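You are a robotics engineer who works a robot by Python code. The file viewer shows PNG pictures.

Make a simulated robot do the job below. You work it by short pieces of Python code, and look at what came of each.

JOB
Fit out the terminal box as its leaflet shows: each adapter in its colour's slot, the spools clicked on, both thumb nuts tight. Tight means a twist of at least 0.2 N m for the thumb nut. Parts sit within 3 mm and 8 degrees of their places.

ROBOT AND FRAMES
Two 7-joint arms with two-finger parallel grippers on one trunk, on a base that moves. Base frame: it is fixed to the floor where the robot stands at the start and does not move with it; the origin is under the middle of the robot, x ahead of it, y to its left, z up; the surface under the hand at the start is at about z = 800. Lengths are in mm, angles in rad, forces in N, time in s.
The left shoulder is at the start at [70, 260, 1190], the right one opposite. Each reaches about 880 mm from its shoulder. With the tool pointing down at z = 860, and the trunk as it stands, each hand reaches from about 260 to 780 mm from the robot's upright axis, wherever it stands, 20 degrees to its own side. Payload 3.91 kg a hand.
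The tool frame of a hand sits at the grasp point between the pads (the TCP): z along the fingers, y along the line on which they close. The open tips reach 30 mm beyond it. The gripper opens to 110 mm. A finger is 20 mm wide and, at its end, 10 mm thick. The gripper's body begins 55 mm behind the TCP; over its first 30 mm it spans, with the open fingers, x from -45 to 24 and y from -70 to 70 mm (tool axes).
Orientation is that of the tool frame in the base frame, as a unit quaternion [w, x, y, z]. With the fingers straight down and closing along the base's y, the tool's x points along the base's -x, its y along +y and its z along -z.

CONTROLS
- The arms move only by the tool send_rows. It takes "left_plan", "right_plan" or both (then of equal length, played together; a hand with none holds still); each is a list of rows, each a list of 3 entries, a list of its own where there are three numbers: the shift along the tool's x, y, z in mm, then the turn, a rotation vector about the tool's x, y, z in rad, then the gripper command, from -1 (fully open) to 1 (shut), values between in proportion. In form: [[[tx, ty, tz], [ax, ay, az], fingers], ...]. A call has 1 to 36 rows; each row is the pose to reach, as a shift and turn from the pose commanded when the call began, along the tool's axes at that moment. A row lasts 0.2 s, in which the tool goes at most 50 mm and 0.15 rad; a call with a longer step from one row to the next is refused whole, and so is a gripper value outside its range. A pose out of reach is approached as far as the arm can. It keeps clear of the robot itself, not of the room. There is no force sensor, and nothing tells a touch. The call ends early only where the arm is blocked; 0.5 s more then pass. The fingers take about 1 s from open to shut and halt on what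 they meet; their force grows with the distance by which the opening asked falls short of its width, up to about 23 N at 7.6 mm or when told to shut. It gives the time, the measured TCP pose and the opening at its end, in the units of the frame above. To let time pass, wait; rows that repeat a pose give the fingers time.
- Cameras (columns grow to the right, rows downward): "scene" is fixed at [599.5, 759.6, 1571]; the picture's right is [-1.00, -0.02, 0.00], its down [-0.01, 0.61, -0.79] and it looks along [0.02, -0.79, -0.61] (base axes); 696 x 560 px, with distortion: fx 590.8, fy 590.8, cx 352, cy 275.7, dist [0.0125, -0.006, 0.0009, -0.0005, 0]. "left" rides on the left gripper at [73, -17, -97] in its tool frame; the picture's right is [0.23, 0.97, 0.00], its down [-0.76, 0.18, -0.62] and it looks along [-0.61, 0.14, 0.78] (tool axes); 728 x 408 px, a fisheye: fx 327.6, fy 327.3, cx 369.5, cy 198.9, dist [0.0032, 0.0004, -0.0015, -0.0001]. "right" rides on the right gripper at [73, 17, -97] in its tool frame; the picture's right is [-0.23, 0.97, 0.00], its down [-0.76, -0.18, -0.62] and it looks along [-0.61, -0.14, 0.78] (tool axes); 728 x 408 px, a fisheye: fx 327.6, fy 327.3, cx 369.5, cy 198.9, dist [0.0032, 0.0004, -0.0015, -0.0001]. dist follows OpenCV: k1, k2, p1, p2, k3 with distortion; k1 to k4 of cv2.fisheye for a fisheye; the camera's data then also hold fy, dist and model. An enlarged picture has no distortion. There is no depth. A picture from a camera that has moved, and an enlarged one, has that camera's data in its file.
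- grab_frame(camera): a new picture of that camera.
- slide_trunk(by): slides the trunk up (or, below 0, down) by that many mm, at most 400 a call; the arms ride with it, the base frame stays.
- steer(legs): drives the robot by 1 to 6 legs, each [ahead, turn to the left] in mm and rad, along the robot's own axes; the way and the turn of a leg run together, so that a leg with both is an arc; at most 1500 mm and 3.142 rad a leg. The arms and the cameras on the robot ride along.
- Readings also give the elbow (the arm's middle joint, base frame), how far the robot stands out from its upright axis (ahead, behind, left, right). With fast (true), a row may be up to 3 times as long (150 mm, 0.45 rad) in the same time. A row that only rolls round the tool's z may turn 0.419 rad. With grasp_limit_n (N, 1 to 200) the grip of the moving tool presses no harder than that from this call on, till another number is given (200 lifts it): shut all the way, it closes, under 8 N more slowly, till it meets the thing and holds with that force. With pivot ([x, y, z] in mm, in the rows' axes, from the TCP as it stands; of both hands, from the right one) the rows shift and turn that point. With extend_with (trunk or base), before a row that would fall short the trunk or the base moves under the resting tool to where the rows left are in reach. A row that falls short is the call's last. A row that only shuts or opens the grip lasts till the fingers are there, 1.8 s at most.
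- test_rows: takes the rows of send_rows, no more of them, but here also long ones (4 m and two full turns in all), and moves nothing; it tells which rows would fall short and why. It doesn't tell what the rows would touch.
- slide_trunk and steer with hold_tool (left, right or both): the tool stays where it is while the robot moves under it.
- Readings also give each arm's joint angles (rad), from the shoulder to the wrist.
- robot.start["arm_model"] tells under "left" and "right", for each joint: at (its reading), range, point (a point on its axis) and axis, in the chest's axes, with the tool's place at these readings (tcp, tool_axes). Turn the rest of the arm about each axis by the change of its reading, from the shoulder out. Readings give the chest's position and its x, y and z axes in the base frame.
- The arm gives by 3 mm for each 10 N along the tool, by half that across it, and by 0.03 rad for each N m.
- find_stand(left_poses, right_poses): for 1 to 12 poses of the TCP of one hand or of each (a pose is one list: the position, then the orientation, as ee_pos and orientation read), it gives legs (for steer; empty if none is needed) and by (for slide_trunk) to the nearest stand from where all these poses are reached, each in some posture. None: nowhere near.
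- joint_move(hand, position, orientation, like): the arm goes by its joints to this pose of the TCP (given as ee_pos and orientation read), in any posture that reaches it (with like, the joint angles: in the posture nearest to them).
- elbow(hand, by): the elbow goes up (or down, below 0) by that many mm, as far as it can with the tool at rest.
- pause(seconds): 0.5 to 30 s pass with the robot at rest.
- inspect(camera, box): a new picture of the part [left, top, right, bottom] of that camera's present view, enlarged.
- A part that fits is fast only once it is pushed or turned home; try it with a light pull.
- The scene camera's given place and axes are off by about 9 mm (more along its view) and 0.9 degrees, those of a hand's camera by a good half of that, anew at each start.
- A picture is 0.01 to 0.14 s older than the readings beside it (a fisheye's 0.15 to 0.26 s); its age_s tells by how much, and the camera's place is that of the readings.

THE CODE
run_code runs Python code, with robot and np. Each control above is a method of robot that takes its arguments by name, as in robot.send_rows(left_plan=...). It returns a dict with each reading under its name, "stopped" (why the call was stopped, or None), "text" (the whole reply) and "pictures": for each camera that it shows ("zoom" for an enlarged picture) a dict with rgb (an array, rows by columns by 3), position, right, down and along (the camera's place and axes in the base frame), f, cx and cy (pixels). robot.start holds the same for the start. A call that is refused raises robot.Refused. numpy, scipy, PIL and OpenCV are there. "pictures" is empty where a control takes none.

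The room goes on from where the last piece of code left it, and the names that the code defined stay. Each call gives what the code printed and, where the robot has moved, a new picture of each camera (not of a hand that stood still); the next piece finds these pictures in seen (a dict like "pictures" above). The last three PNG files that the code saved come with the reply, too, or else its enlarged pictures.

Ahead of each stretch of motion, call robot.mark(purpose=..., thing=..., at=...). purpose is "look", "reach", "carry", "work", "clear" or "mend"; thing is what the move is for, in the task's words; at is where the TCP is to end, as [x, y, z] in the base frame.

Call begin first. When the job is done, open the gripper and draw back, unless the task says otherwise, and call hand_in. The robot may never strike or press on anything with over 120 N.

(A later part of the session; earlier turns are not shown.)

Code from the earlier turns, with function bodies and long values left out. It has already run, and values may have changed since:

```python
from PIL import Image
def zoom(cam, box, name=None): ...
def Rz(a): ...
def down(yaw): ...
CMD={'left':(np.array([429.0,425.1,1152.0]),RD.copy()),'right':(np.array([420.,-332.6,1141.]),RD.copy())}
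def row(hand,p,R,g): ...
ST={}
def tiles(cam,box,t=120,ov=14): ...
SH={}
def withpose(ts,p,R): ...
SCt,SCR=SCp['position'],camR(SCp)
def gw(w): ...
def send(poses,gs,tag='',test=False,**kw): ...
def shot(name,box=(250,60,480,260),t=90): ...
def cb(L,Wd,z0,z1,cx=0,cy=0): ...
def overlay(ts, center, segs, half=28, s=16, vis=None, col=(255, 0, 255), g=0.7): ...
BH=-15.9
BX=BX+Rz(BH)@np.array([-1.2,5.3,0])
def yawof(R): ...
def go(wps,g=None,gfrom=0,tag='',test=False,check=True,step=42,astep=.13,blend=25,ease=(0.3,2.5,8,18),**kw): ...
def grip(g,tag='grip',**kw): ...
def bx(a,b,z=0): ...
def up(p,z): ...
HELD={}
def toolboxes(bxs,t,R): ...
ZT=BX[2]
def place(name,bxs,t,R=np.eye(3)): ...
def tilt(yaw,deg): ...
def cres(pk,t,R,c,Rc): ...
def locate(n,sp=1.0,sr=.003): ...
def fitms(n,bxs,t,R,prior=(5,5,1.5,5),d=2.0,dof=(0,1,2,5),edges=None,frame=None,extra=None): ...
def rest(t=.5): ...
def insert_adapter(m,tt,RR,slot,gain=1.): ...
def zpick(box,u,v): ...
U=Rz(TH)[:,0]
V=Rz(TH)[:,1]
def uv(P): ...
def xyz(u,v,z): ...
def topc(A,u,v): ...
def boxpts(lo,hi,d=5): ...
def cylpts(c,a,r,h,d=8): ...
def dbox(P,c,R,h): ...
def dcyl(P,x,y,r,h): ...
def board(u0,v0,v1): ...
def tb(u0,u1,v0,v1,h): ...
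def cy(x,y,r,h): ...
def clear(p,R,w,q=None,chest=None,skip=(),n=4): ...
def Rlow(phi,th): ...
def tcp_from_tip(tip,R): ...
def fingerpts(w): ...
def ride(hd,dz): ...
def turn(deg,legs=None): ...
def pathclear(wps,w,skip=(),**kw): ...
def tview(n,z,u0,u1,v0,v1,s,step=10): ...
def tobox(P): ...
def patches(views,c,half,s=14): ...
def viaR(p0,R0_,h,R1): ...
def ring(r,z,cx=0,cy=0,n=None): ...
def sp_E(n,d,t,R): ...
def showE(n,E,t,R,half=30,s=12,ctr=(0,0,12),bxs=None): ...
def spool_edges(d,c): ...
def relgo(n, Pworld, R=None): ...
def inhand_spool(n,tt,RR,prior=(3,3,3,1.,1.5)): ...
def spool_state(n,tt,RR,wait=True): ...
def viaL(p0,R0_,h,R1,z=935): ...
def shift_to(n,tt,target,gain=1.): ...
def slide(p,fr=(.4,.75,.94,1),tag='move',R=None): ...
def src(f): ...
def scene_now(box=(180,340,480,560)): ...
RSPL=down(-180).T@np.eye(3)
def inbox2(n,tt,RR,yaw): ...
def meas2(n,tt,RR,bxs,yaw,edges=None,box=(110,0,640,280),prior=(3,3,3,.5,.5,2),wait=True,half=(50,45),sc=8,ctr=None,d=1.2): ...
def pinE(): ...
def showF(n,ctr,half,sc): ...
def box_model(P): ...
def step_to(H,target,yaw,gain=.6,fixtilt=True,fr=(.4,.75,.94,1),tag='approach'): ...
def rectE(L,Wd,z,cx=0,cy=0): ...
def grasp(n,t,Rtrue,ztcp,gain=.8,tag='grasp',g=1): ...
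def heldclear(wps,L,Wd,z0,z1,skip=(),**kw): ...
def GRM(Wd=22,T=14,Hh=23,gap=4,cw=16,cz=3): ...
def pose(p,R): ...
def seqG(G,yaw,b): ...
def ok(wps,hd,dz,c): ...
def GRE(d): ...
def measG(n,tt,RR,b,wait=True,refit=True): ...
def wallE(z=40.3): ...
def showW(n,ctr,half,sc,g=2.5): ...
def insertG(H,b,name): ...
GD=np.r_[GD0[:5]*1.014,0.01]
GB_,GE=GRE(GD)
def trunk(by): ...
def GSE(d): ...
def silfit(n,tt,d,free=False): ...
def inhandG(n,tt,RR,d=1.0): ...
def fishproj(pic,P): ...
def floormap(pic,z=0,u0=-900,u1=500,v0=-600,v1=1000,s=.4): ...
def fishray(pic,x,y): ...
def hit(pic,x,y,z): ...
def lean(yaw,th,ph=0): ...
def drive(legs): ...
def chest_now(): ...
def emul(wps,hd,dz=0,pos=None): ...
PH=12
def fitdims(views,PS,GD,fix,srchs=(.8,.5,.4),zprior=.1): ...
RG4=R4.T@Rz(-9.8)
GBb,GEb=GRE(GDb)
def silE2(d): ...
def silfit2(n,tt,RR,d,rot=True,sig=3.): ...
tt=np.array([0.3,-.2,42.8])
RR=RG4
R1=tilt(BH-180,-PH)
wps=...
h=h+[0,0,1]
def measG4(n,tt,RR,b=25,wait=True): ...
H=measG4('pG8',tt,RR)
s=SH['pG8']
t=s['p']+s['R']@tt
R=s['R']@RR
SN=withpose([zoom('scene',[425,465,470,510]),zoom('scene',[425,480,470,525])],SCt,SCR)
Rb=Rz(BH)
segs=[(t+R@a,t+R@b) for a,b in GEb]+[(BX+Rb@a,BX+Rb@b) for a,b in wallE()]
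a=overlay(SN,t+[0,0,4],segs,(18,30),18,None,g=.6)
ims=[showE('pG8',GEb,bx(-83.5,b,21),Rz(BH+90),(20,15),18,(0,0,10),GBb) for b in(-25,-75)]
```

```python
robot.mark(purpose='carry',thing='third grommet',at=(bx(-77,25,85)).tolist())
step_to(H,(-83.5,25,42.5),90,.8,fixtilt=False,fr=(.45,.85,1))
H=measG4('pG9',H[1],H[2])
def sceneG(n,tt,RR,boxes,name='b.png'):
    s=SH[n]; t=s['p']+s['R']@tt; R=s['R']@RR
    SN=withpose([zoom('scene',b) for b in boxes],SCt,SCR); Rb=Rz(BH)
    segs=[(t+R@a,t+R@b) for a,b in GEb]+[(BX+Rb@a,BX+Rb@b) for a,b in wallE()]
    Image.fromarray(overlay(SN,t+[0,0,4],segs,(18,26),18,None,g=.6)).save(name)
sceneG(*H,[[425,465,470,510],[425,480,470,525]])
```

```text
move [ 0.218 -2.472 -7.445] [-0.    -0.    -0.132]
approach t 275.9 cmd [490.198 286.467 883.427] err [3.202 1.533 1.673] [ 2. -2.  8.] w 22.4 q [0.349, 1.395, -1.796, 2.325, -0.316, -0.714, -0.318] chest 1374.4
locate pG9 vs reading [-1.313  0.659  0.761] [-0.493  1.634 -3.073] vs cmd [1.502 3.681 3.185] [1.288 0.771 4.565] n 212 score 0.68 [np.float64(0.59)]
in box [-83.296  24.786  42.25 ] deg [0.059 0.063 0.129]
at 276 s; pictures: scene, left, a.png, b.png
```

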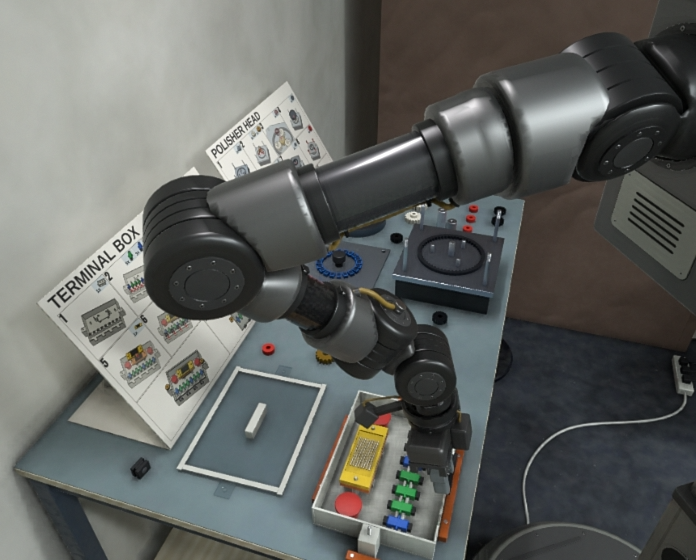

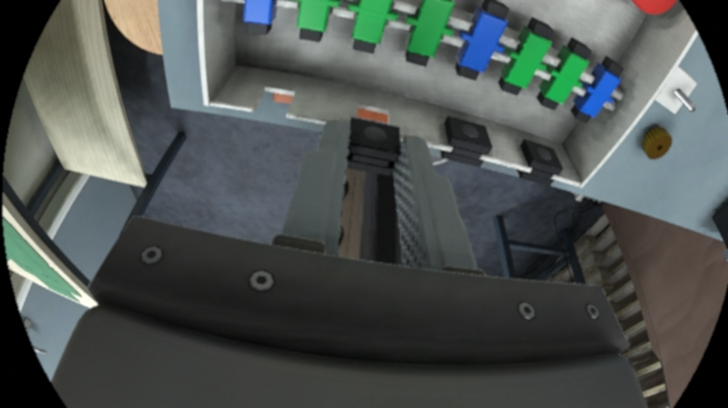

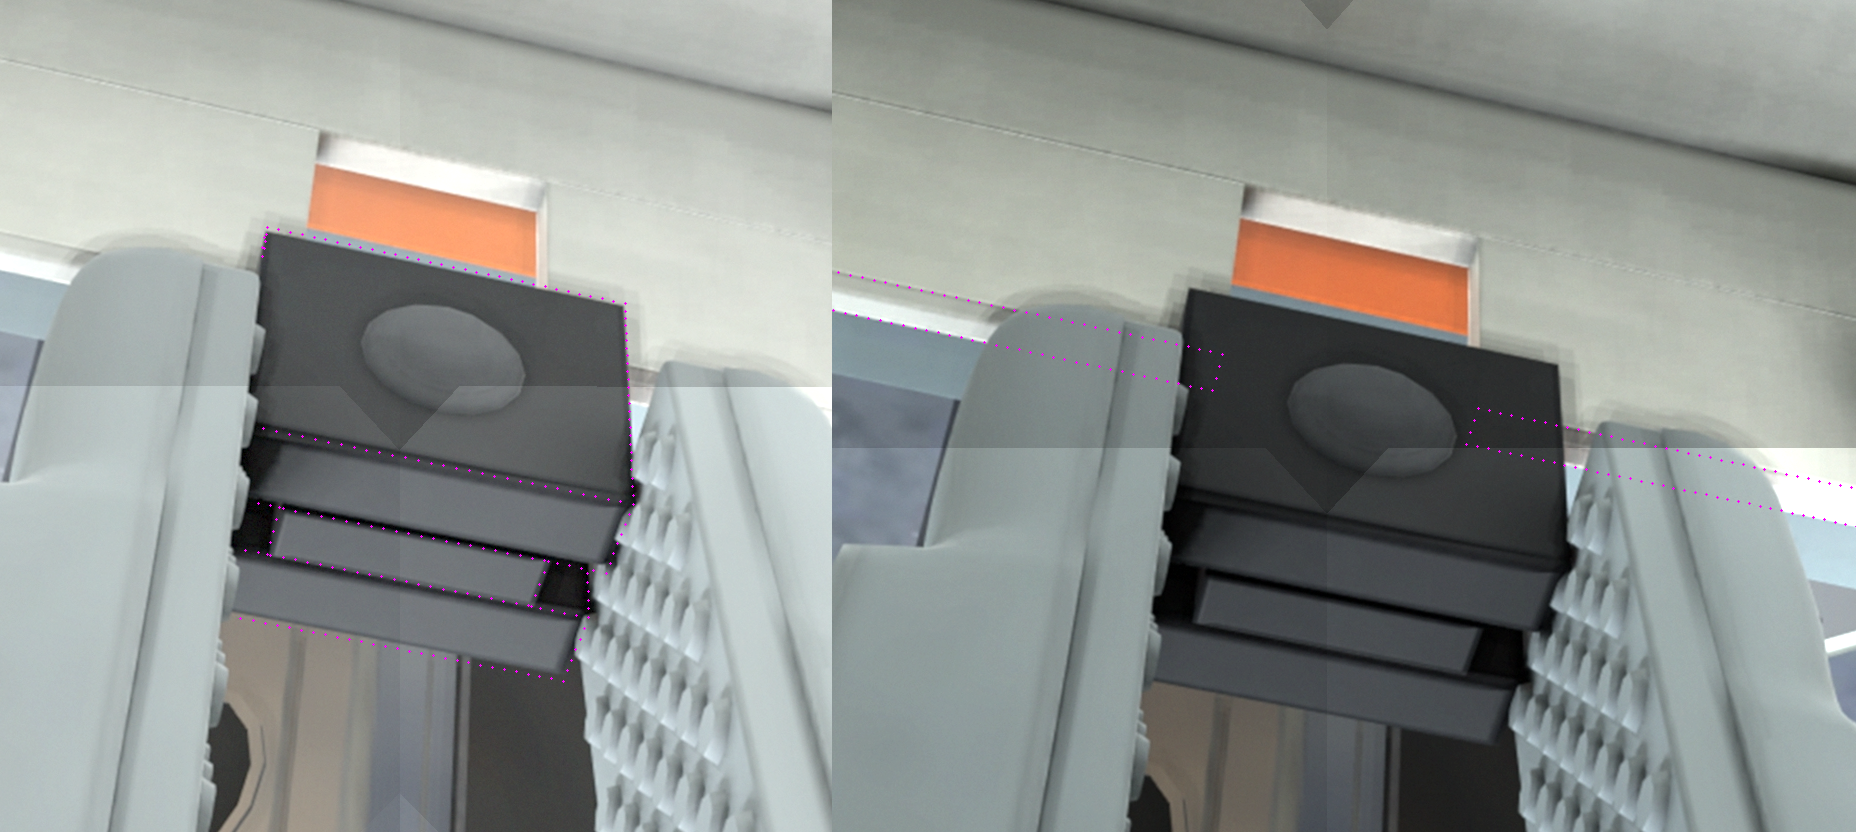

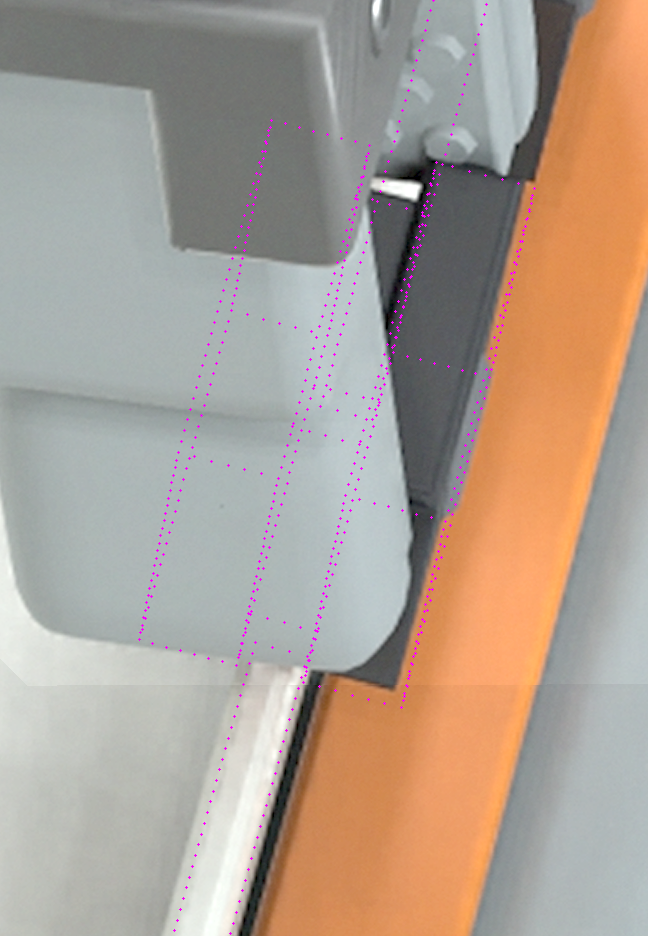

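```python
robot.mark(purpose='carry',thing='third grommet into its notch',at=(bx(-77,25,71)).tolist())
step_to(H,(-83.6,25.0,37),90,1.,fixtilt=False,fr=(.12,.4,.7,1),tag='start')
rest(); e=ST['left_ee_pos'][2]-CMD['left'][0][2]; print('lag',e)
if e<4.8:
    p0,R0_=CMD['left']
    send([(p0-[0,0,z],R0_) for z in(3,6.2,7.6,8.0)],[1]*4,'insert')
H=measG4('pG10',H[1],H[2])
```

```text
move [-0.24  0.27 -5.25] [ 0.    -0.    -0.129]
start t 277.6 cmd [489.958 286.737 878.177] err [3.142 2.263 3.623] [1. 3. 0.] w 22.4 q [0.346, 1.382, -1.796, 2.311, -0.314, -0.712, -0.325] chest 1374.4
lag 3.722792309342026
insert t 279.3 cmd [489.958 286.737 870.177] err [3.542 1.163 2.123] [3. 1. 0.] w 22.4 q [0.379, 1.358, -1.848, 2.276, -0.283, -0.702, -0.337] chest 1378.5
locate pG10 vs reading [-1.03   1.661  0.511] [ 0.106  0.698 -3.029] vs cmd [1.559 3.257 3.351] [ 1.605  1.299 -2.91 ] n 190 score 0.66 [np.float64(0.57)]
in box [-83.454  24.678  29.172] deg [ 0.068  0.097 -0.428]
at 280 s; pictures: scene, left, a.png
```

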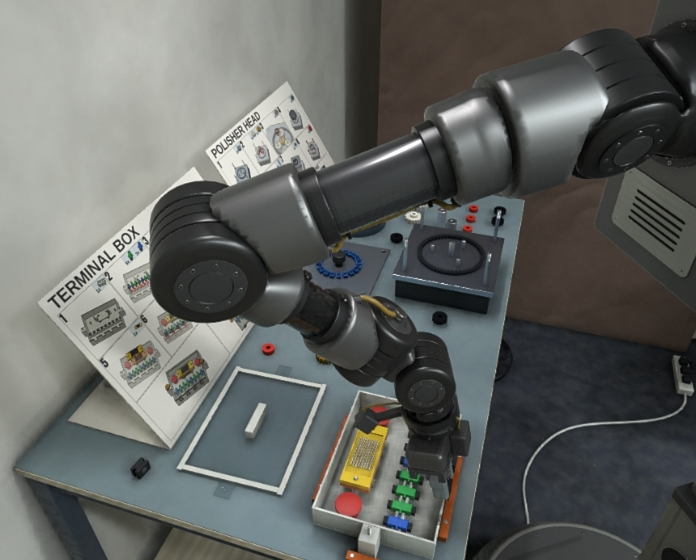

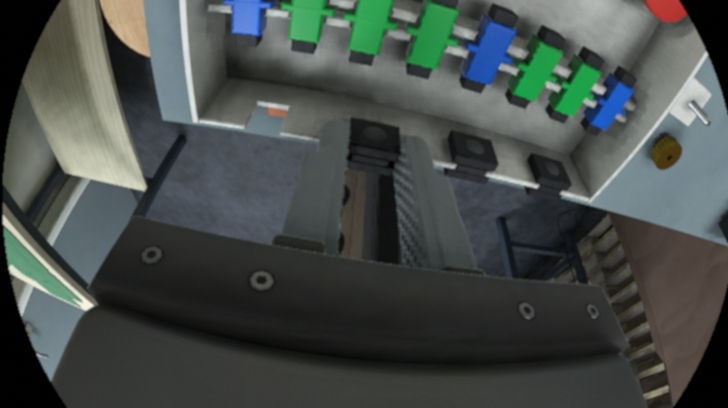

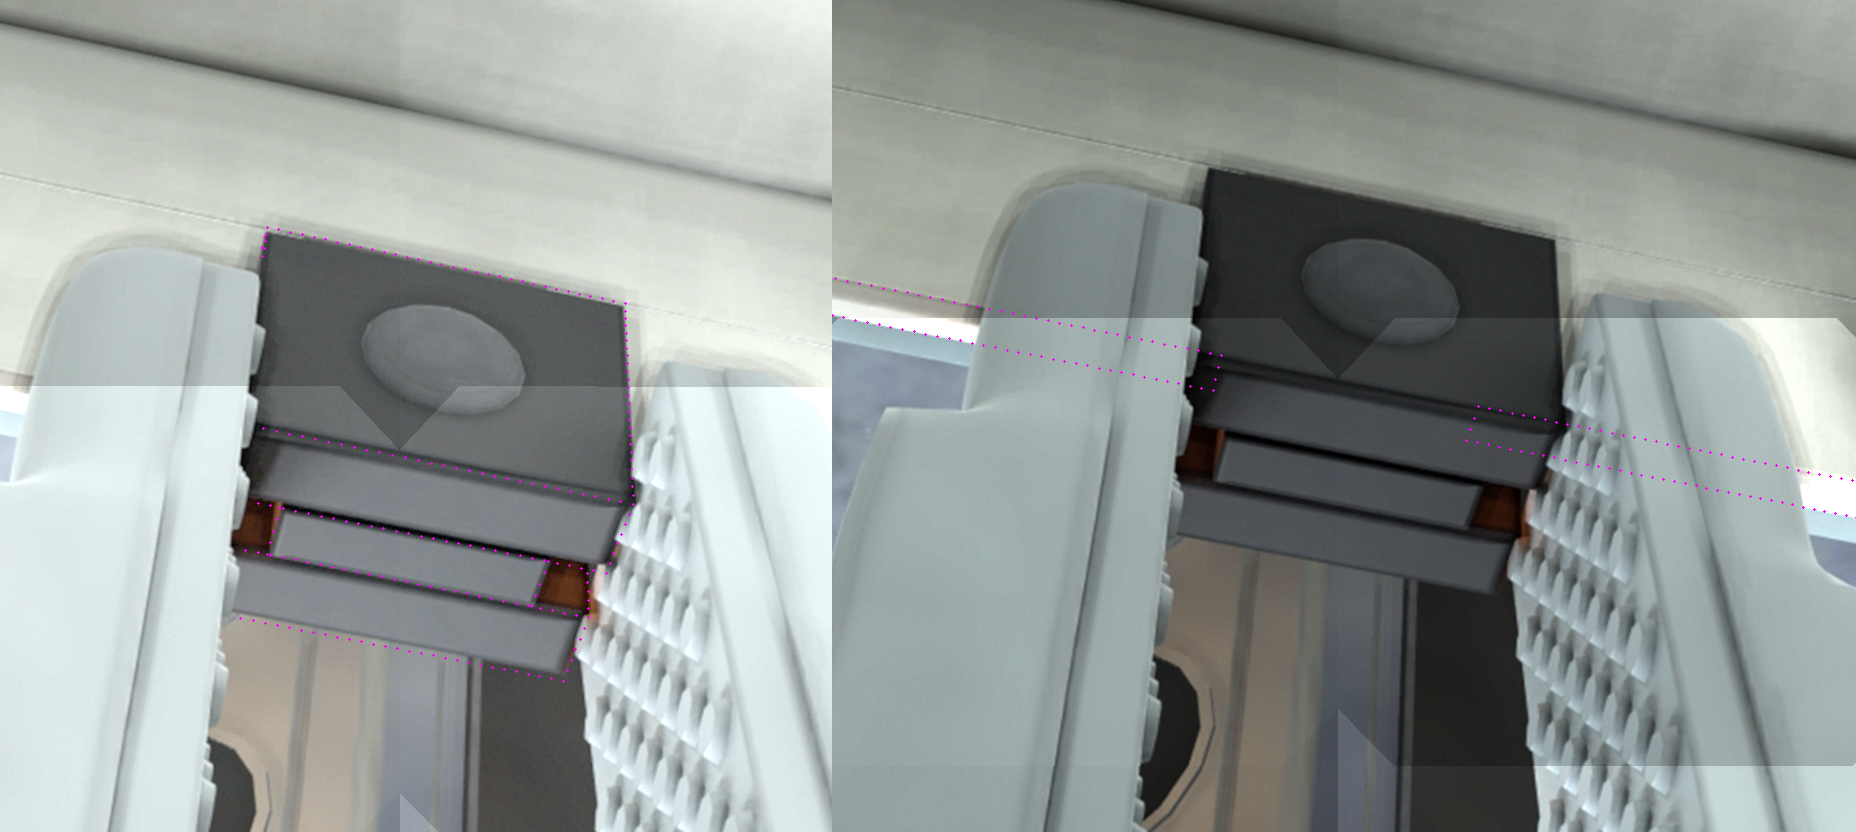

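```python
robot.mark(purpose='clear',thing='third grommet',at=CMD['left'][0].tolist())
grip(gw(32),'open'); rest()
shot('pG11',(60,0,680,280),100); locate('pG11',sp=1.5)
ims=[showE('pG11',GEb,bx(-83.5,b,21),Rz(BH+90),(22,20),18,(0,0,10),GBb) for b in(25,-25)]
Image.fromarray(np.hstack(ims)).save('a.png')
```

```text
open t 280.6 cmd [489.958 286.737 870.177] err [1.642 2.563 2.723] [3. 2. 0.] w 32.3 q [0.377, 1.356, -1.848, 2.278, -0.283, -0.705, -0.335] chest 1378.4
locate pG11 vs reading [-0.873  0.234  0.539] [-0.553  1.232 -3.904] vs cmd [0.779 3.246 3.276] [ 1.913  2.727 -3.298] n 195 score 0.68 [np.float64(0.56)]
at 281 s; pictures: scene, left, a.png
```

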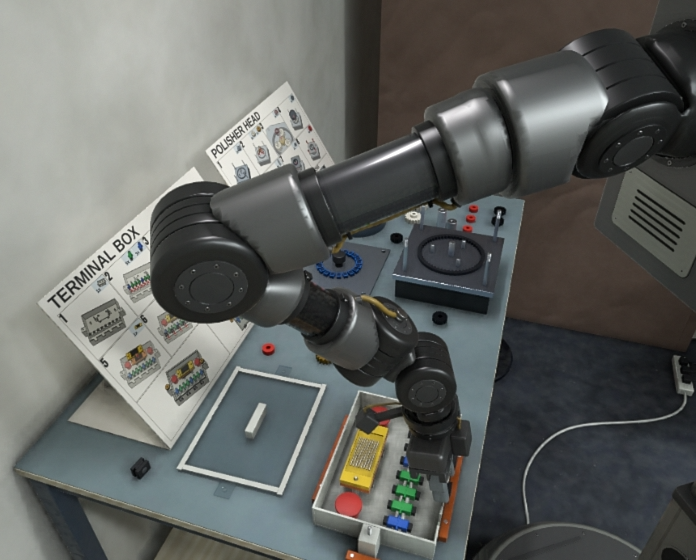

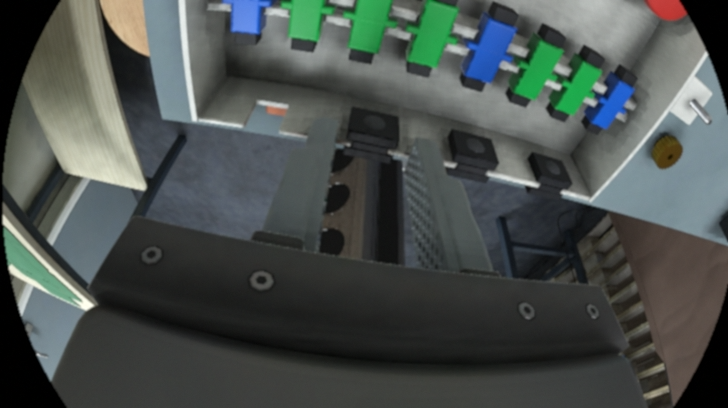

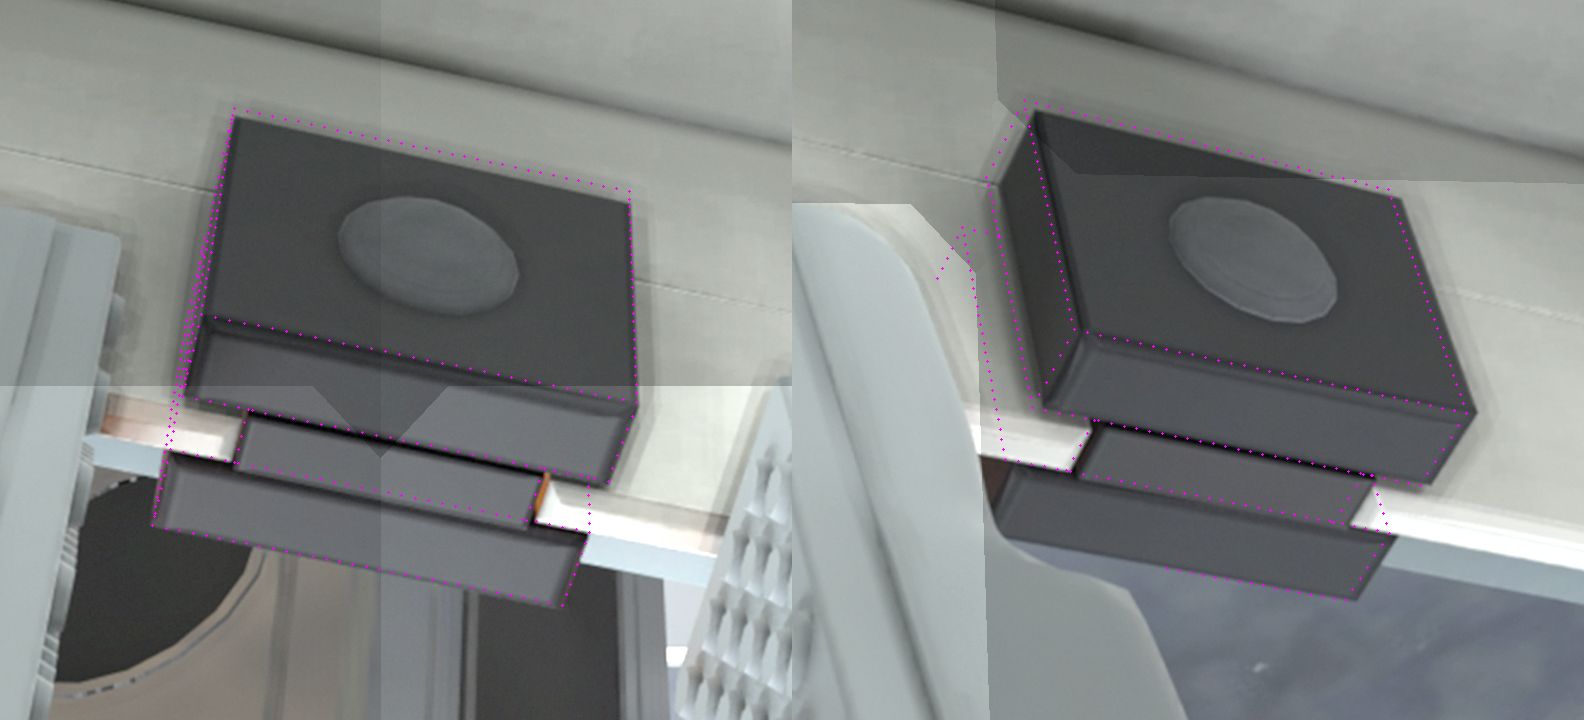

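```python
place('g3',[cb(15,22.5,0,19)],[-83.5,25,21])
p0,R0_=CMD['left']; tG=np.array([934.0,252.3,ZT]); yG=64.7
R1=down(yG-180); h=tG+[0,0,30+27]-[2,2.8,2.5]
wps=[(up(p0,905),R0_),(np.r_[xyz(560,480,0)[:2],920],tilt(-160,-6)),(up(h,900)-U*30+V*18,down(yG-183)),(up(h,880),R1),(h,R1)]
go(wps,test=True,blend=25,step=45); pathclear(wps,32,skip=('box',),blend=25,step=45)
R2=down(BH-90); hn=bx(-83.5,75,45.5+35.7)-[1.5,3,3]
back=[(up(h,885),R1),(up(h,905)-U*40+V*20,R1),(np.r_[xyz(560,510,0)[:2],925],R2),(up(hn,915)+U*15+V*5,R2),(hn,R2)]
for e in(0,10,20): print(robot.test_rows(left_plan=[row('left',p,R,1) for p,R in wps+[(h-[0,0,21]+U*e,R1)]+back+[(hn-[0,0,26],R2)]])['text'])
```

```text
17 rows: every row is in reach
17 rows; least clearances [('leaf1', 10.0), ('lid', 21.0), ('table', 24.5), ('studL', 34.8), ('studR', 114.9)] end q [ 0.625  1.328 -1.576  0.892 -0.667  0.352  0.535]
every row is in reach
every row is in reach
every row is in reach
at 281 s; pictures: scene
```

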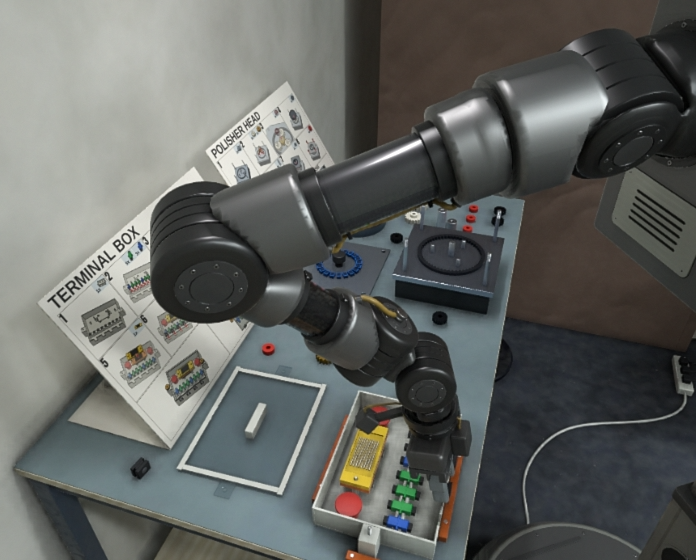

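```python
robot.mark(purpose='reach',thing='fourth grommet',at=h.tolist())
go(wps,tag='to grommet 3',blend=25,step=45)
rest(); shot('sG3',(300,70,450,220),80)
t,R,q=fitms('sG3',GB_,tG,Rz(yG),(4,4,2,4),3,edges=GE); print(t,yawof(R),q,SH['sG3']['p'])
s=SH['sG3']; ts=silfit('sG3',s['R'].T@(t-s['p']),GD); print(s['p']+s['R']@ts)
Image.fromarray(showE('sG3',GE,t,R,22,22,(0,0,11),GB_)).save('a.png')
```

```text
to grommet 3 t 284.8 cmd [932.    249.5   856.945] err [2.    3.4   4.055] [ 4. -2.  4.] w 32.3 q [0.625, 1.339, -1.569, 0.894, -0.677, 0.354, 0.529] chest 1376.3
[935.136 251.437 801.62 ] 64.44962706401111 (157, np.float64(0.68), [np.float64(0.23)]) [934.368 252.828 860.693]
sG3 [-0.434  1.151 57.694] rms 0.112 42
[935.35  252.168 802.999]
at 285 s; pictures: scene, left, a.png
```

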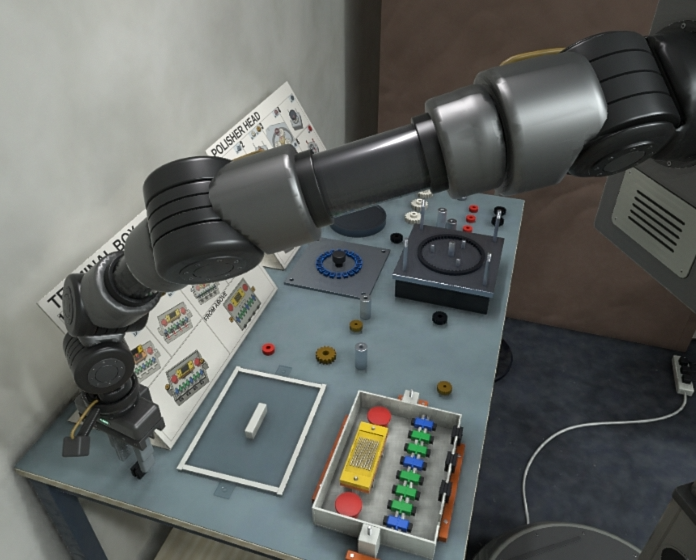

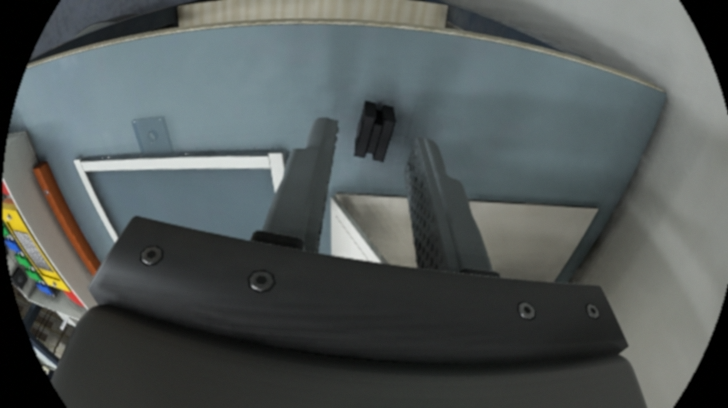

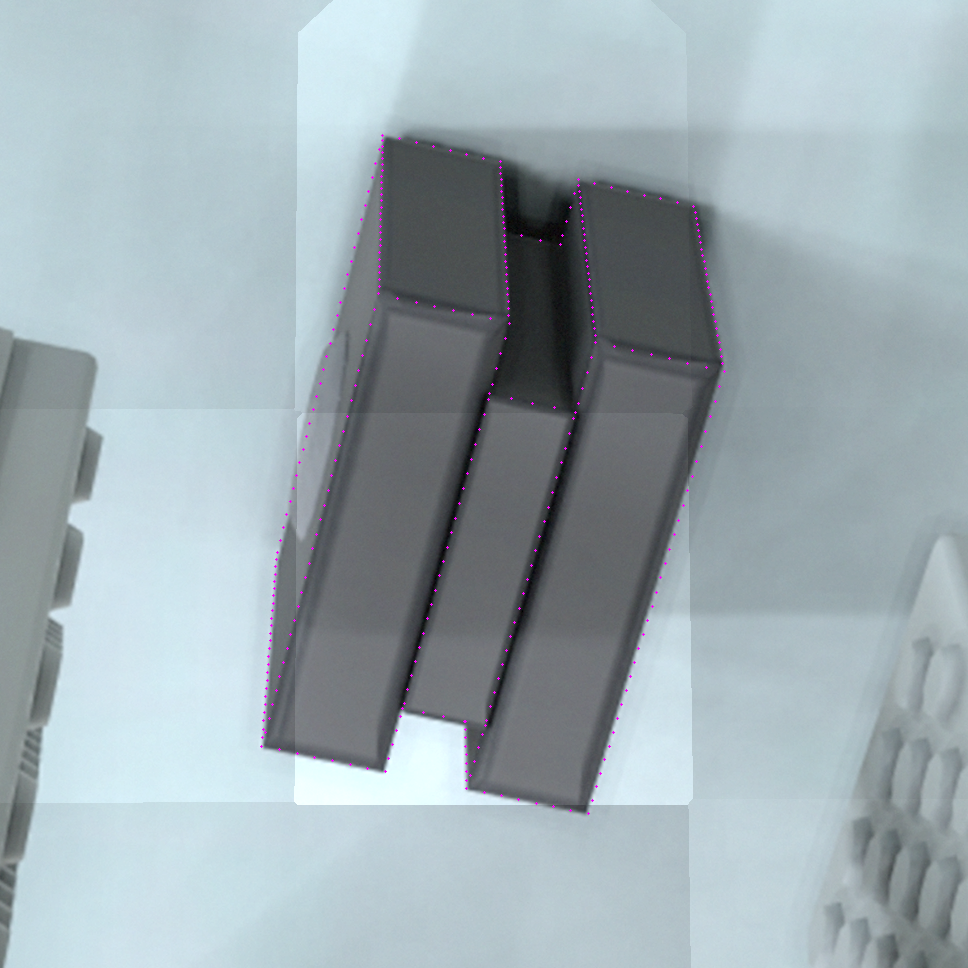

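```python
SH['sG3l']=dict(SH['sG3']); SH['sG3l']['tiles']=tiles('left',(60,90,310,250),80)
tg=np.array([935.3,251.9,802.4])
robot.mark(purpose='reach',thing='fourth grommet',at=(tg+[0,0,36.3]).tolist())
grasp('sG3',tg,down(yawof(R)-180),36.3,.9,'grasp grommet')
assert 13<ST['left_width']<15
p0,R0_=CMD['left']
hn=bx(-83.5,75,45.5+36.0)-[1.3,3.3,3]
back=[(up(p0,880),R0_),(up(p0,905)-U*40+V*20,R0_),(np.r_[xyz(560,510,0)[:2],925],R2),(up(hn,915)+U*15+V*5,R2),(hn,R2)]
pathclear(back,14,blend=25,step=45); heldclear(back,23,15,17,37,blend=25)
robot.mark(purpose='carry',thing='fourth grommet',at=hn.tolist())
go(back,tag='to notch',blend=25,step=45)
H=measG('pG12',np.array([.5,-.2,36.]),RSPL,75)
```

```text
shift [  0.932  -0.928 -21.993] [-0.218  0.122 -0.55 ]
grasp grommet t 287.0 cmd [932.839 248.665 834.951] err [1.761 3.435 3.449] [-2. -4.  6.] w 14.0 q [0.585, 1.274, -1.573, 0.796, -0.632, 0.398, 0.518] chest 1376.3
16 rows; least clearances [('box', 7.5), ('leaf1', 9.2), ('lid', 22.3), ('table', 22.7), ('studL', 29.6)] end q [ 0.168  1.315 -2.113  2.331  0.626 -0.933  0.578]
held [('box', 0.5), ('studL', 22.2), ('lid', 24.1), ('leaf1', 29.5), ('foot1', 29.8), ('wall', 183.4)]
to notch t 290.6 cmd [495.537 337.799 880.945] err [1.563 1.101 1.655] [3. 2. 0.] w 13.9 q [0.183, 1.323, -2.122, 2.323, 0.599, -0.922, 0.606] chest 1379.2
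pG12 [-0.16  -0.215 35.948] rms 0.118 38
locate pG12 vs reading [0.236 0.915 0.655] [ 2.855 -0.173 -3.887] vs cmd [1.172 2.508 3.017] [ 5.447  2.098 -3.16 ] n 198 score 0.76 [np.float64(0.54)]
in box [-83.75   74.212  45.569] deg [ 0.268  0.2   -0.181]
at 291 s; pictures: scene, left, a.png
```

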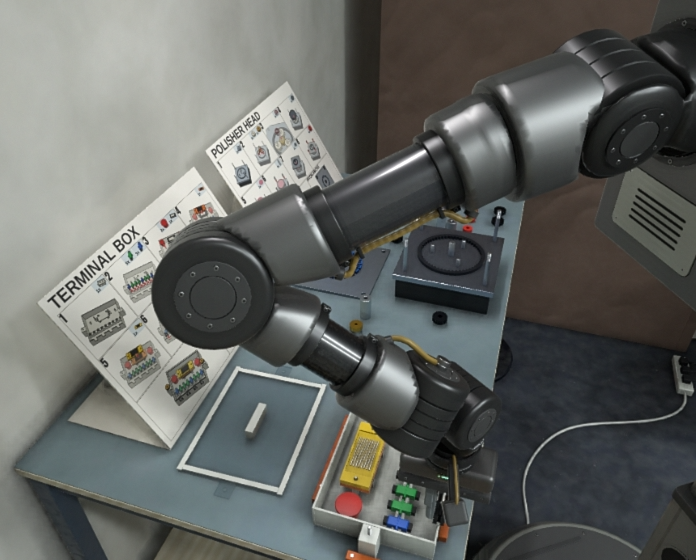

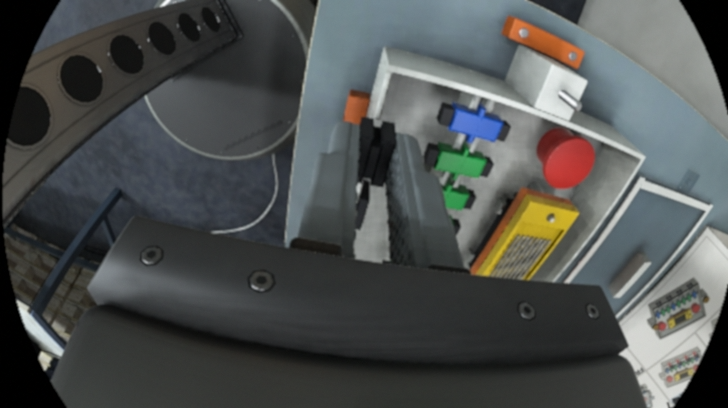

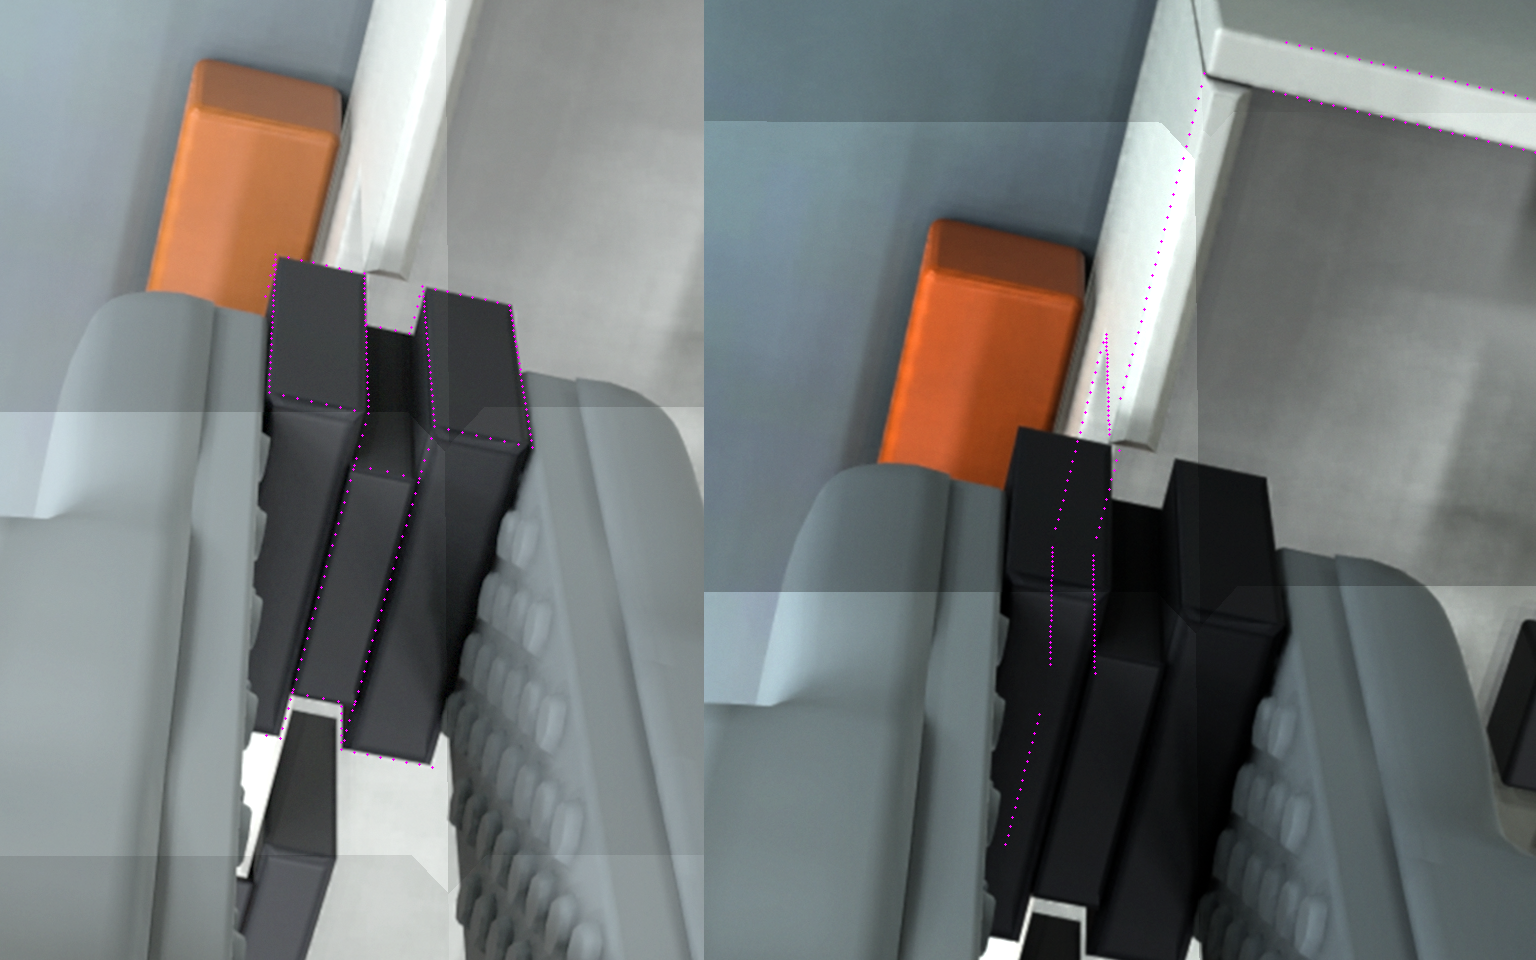

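```python
robot.mark(purpose='carry',thing='fourth grommet',at=(bx(-83.5,75,42.3)+[0,0,36]).tolist())
step_to(H,(-83.5,75,42.3),90,.9,fixtilt=False,fr=(.6,1))
H=measG('pG13',H[1],H[2],75)
```

```text
move [ 0.455  0.692 -3.269] [0.    0.    0.182]
approach t 291.7 cmd [495.946 338.422 877.675] err [3.454 2.278 3.525] [ 4.  1. -3.] w 13.9 q [0.185, 1.323, -2.122, 2.313, 0.59, -0.913, 0.616] chest 1379.2
pG13 [-0.105 -0.242 35.831] rms 0.116 38
locate pG13 vs reading [-0.805  1.014 -0.482] [ 2.131  0.488 -4.184] vs cmd [2.227 3.121 4.021] [ 5.466  2.781 -6.461] n 192 score 0.79 [np.float64(0.62)]
in box [-82.725  75.846  43.422] deg [ 0.259  0.238 -0.189]
at 292 s; pictures: scene, a.png
```

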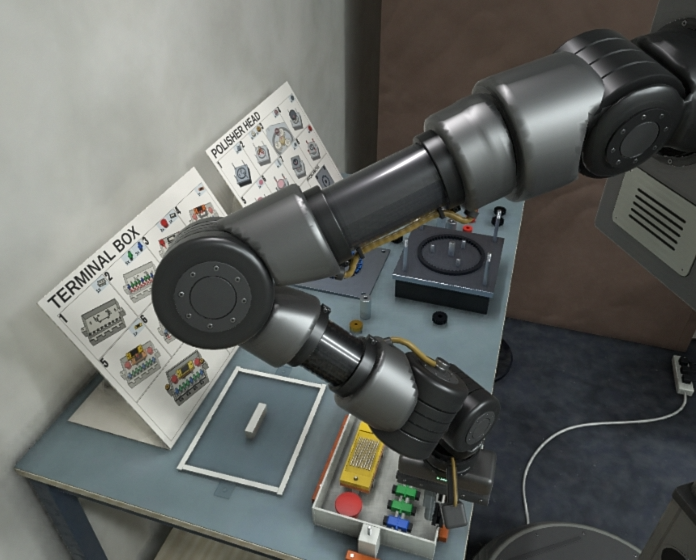

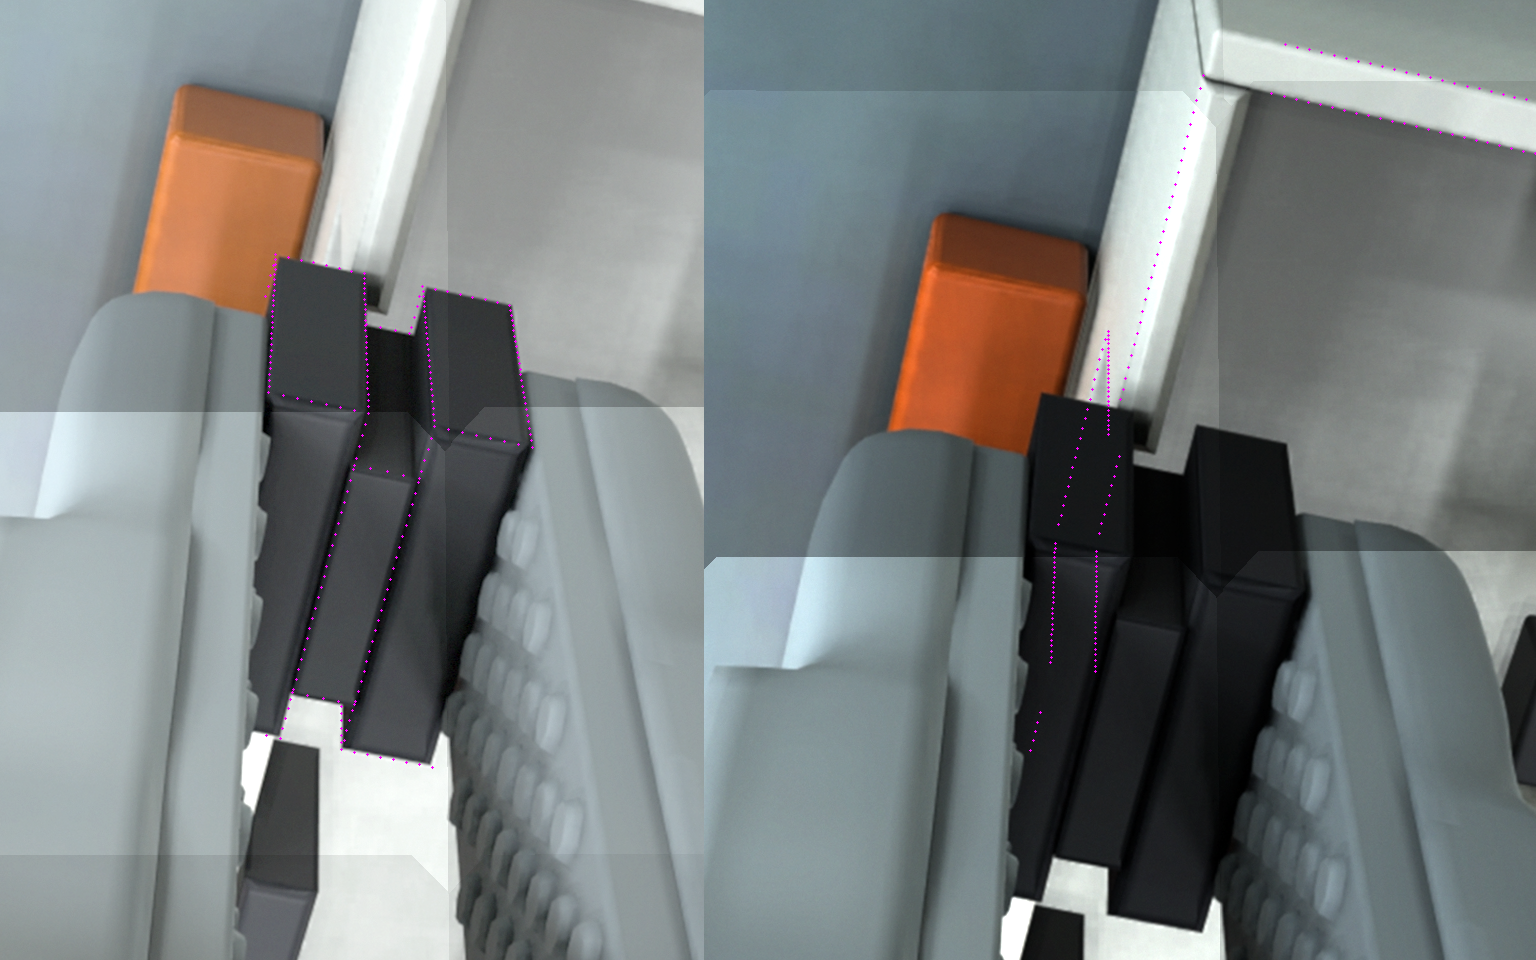

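```python
robot.mark(purpose='carry',thing='fourth grommet into its notch',at=(bx(-83.5,75,21)+[0,0,36]).tolist())
step_to(H,(-83.5,74.95,37),90,1.,fixtilt=False,fr=(.1,.22,.5,.78,1),tag='start')
H=measG('pG14',H[1],H[2],75,refit=False)
b_,_=inbox2(*H,90)
if b_[2]<38.5:
    step_to(H,(-83.5,75,20.4),90,.7,fixtilt=False,fr=(.2,.55,.82,.96,1),tag='insert')
    H=measG('pG15',H[1],H[2],75,refit=False)
```

```text
move [-0.989 -0.652 -6.422] [0.    0.    0.189]
start t 293.4 cmd [494.957 337.77  871.253] err [2.743 1.83  7.947] [ 1. -2.  4.] w 13.9 q [0.185, 1.316, -2.119, 2.307, 0.59, -0.918, 0.628] chest 1380.6
locate pG14 vs reading [-0.418  0.388  0.135] [ 2.967  0.997 -4.26 ] vs cmd [2.062 3.023 8.599] [ 5.091 -0.49   0.137] n 193 score 0.78 [np.float64(0.68)]
in box [-83.515  74.828  41.577] deg [0.289 0.051 0.379]
at 294 s; pictures: scene, a.png
```

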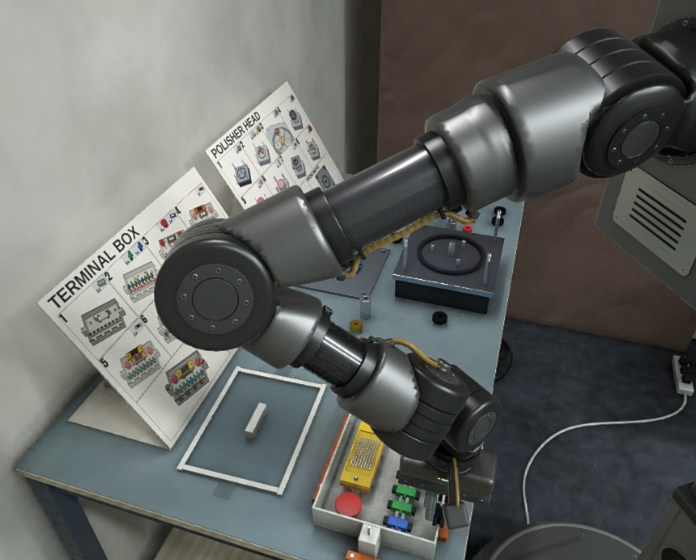

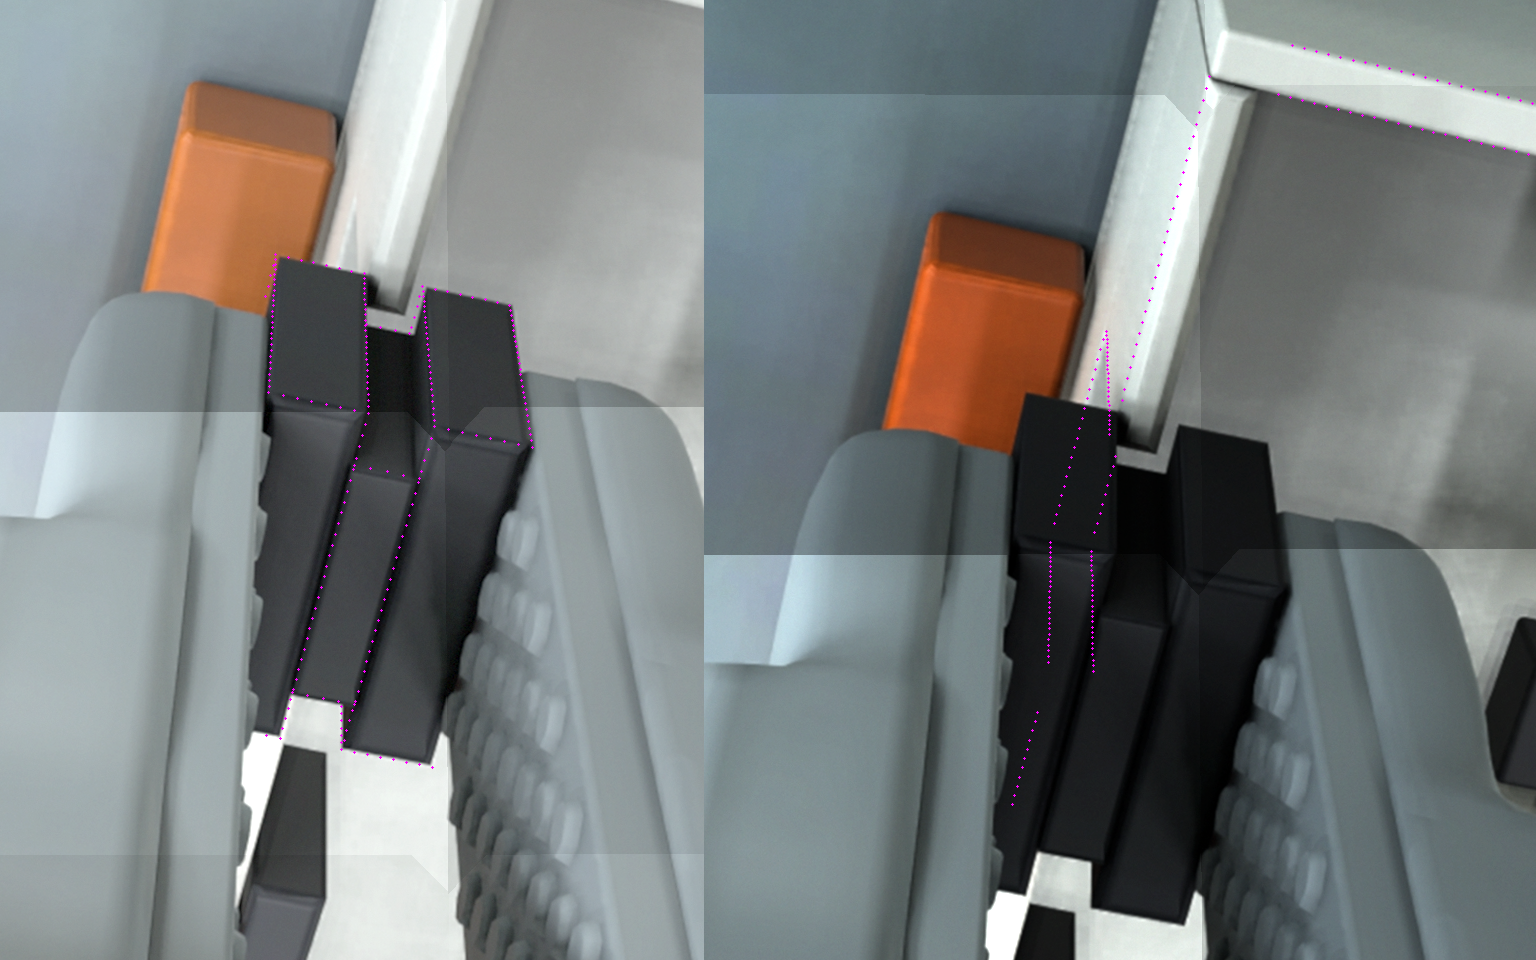

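```python
H=(H[0],H[1]+np.array([-.5,.11,.9]),H[2]); print(inbox2(*H,90))
p0,R0_=CMD['left']; d=Rz(BH)@[-.05,.7,0]; Rn_=Rz(-.2)@R0_
robot.mark(purpose='mend',thing='fourth grommet into its notch',at=(p0+d).tolist())
send([(p0+[0,0,5.0]+d*.5,Rn_),(p0+[0,0,5.0]+d,Rn_),(p0+[0,0,3.6]+d,Rn_),(p0+[0,0,1.8]+d,Rn_),(p0+[0,0,.3]+d,Rn_)],[1]*5,'restart')
H=measG('pG15',H[1],H[2],75,refit=False)
```

```text
(array([-83.403,  74.333,  40.674]), array([0.289, 0.051, 0.379]))
restart t 295.2 cmd [495.099 338.457 871.553] err [2.901 2.243 3.447] [0. 0. 0.] w 13.9 q [0.182, 1.306, -2.115, 2.297, 0.588, -0.92, 0.625] chest 1379.3
locate pG15 vs reading [-0.623  0.624  0.919] [ 4.071 -0.136 -5.403] vs cmd [1.673 2.803 4.358] [ 5.575 -0.822 -5.581] n 182 score 0.75 [np.float64(0.66)]
in box [-83.766  74.738  36.733] deg [ 0.32   0.041 -0.149]
at 296 s; pictures: scene, left, a.png
```

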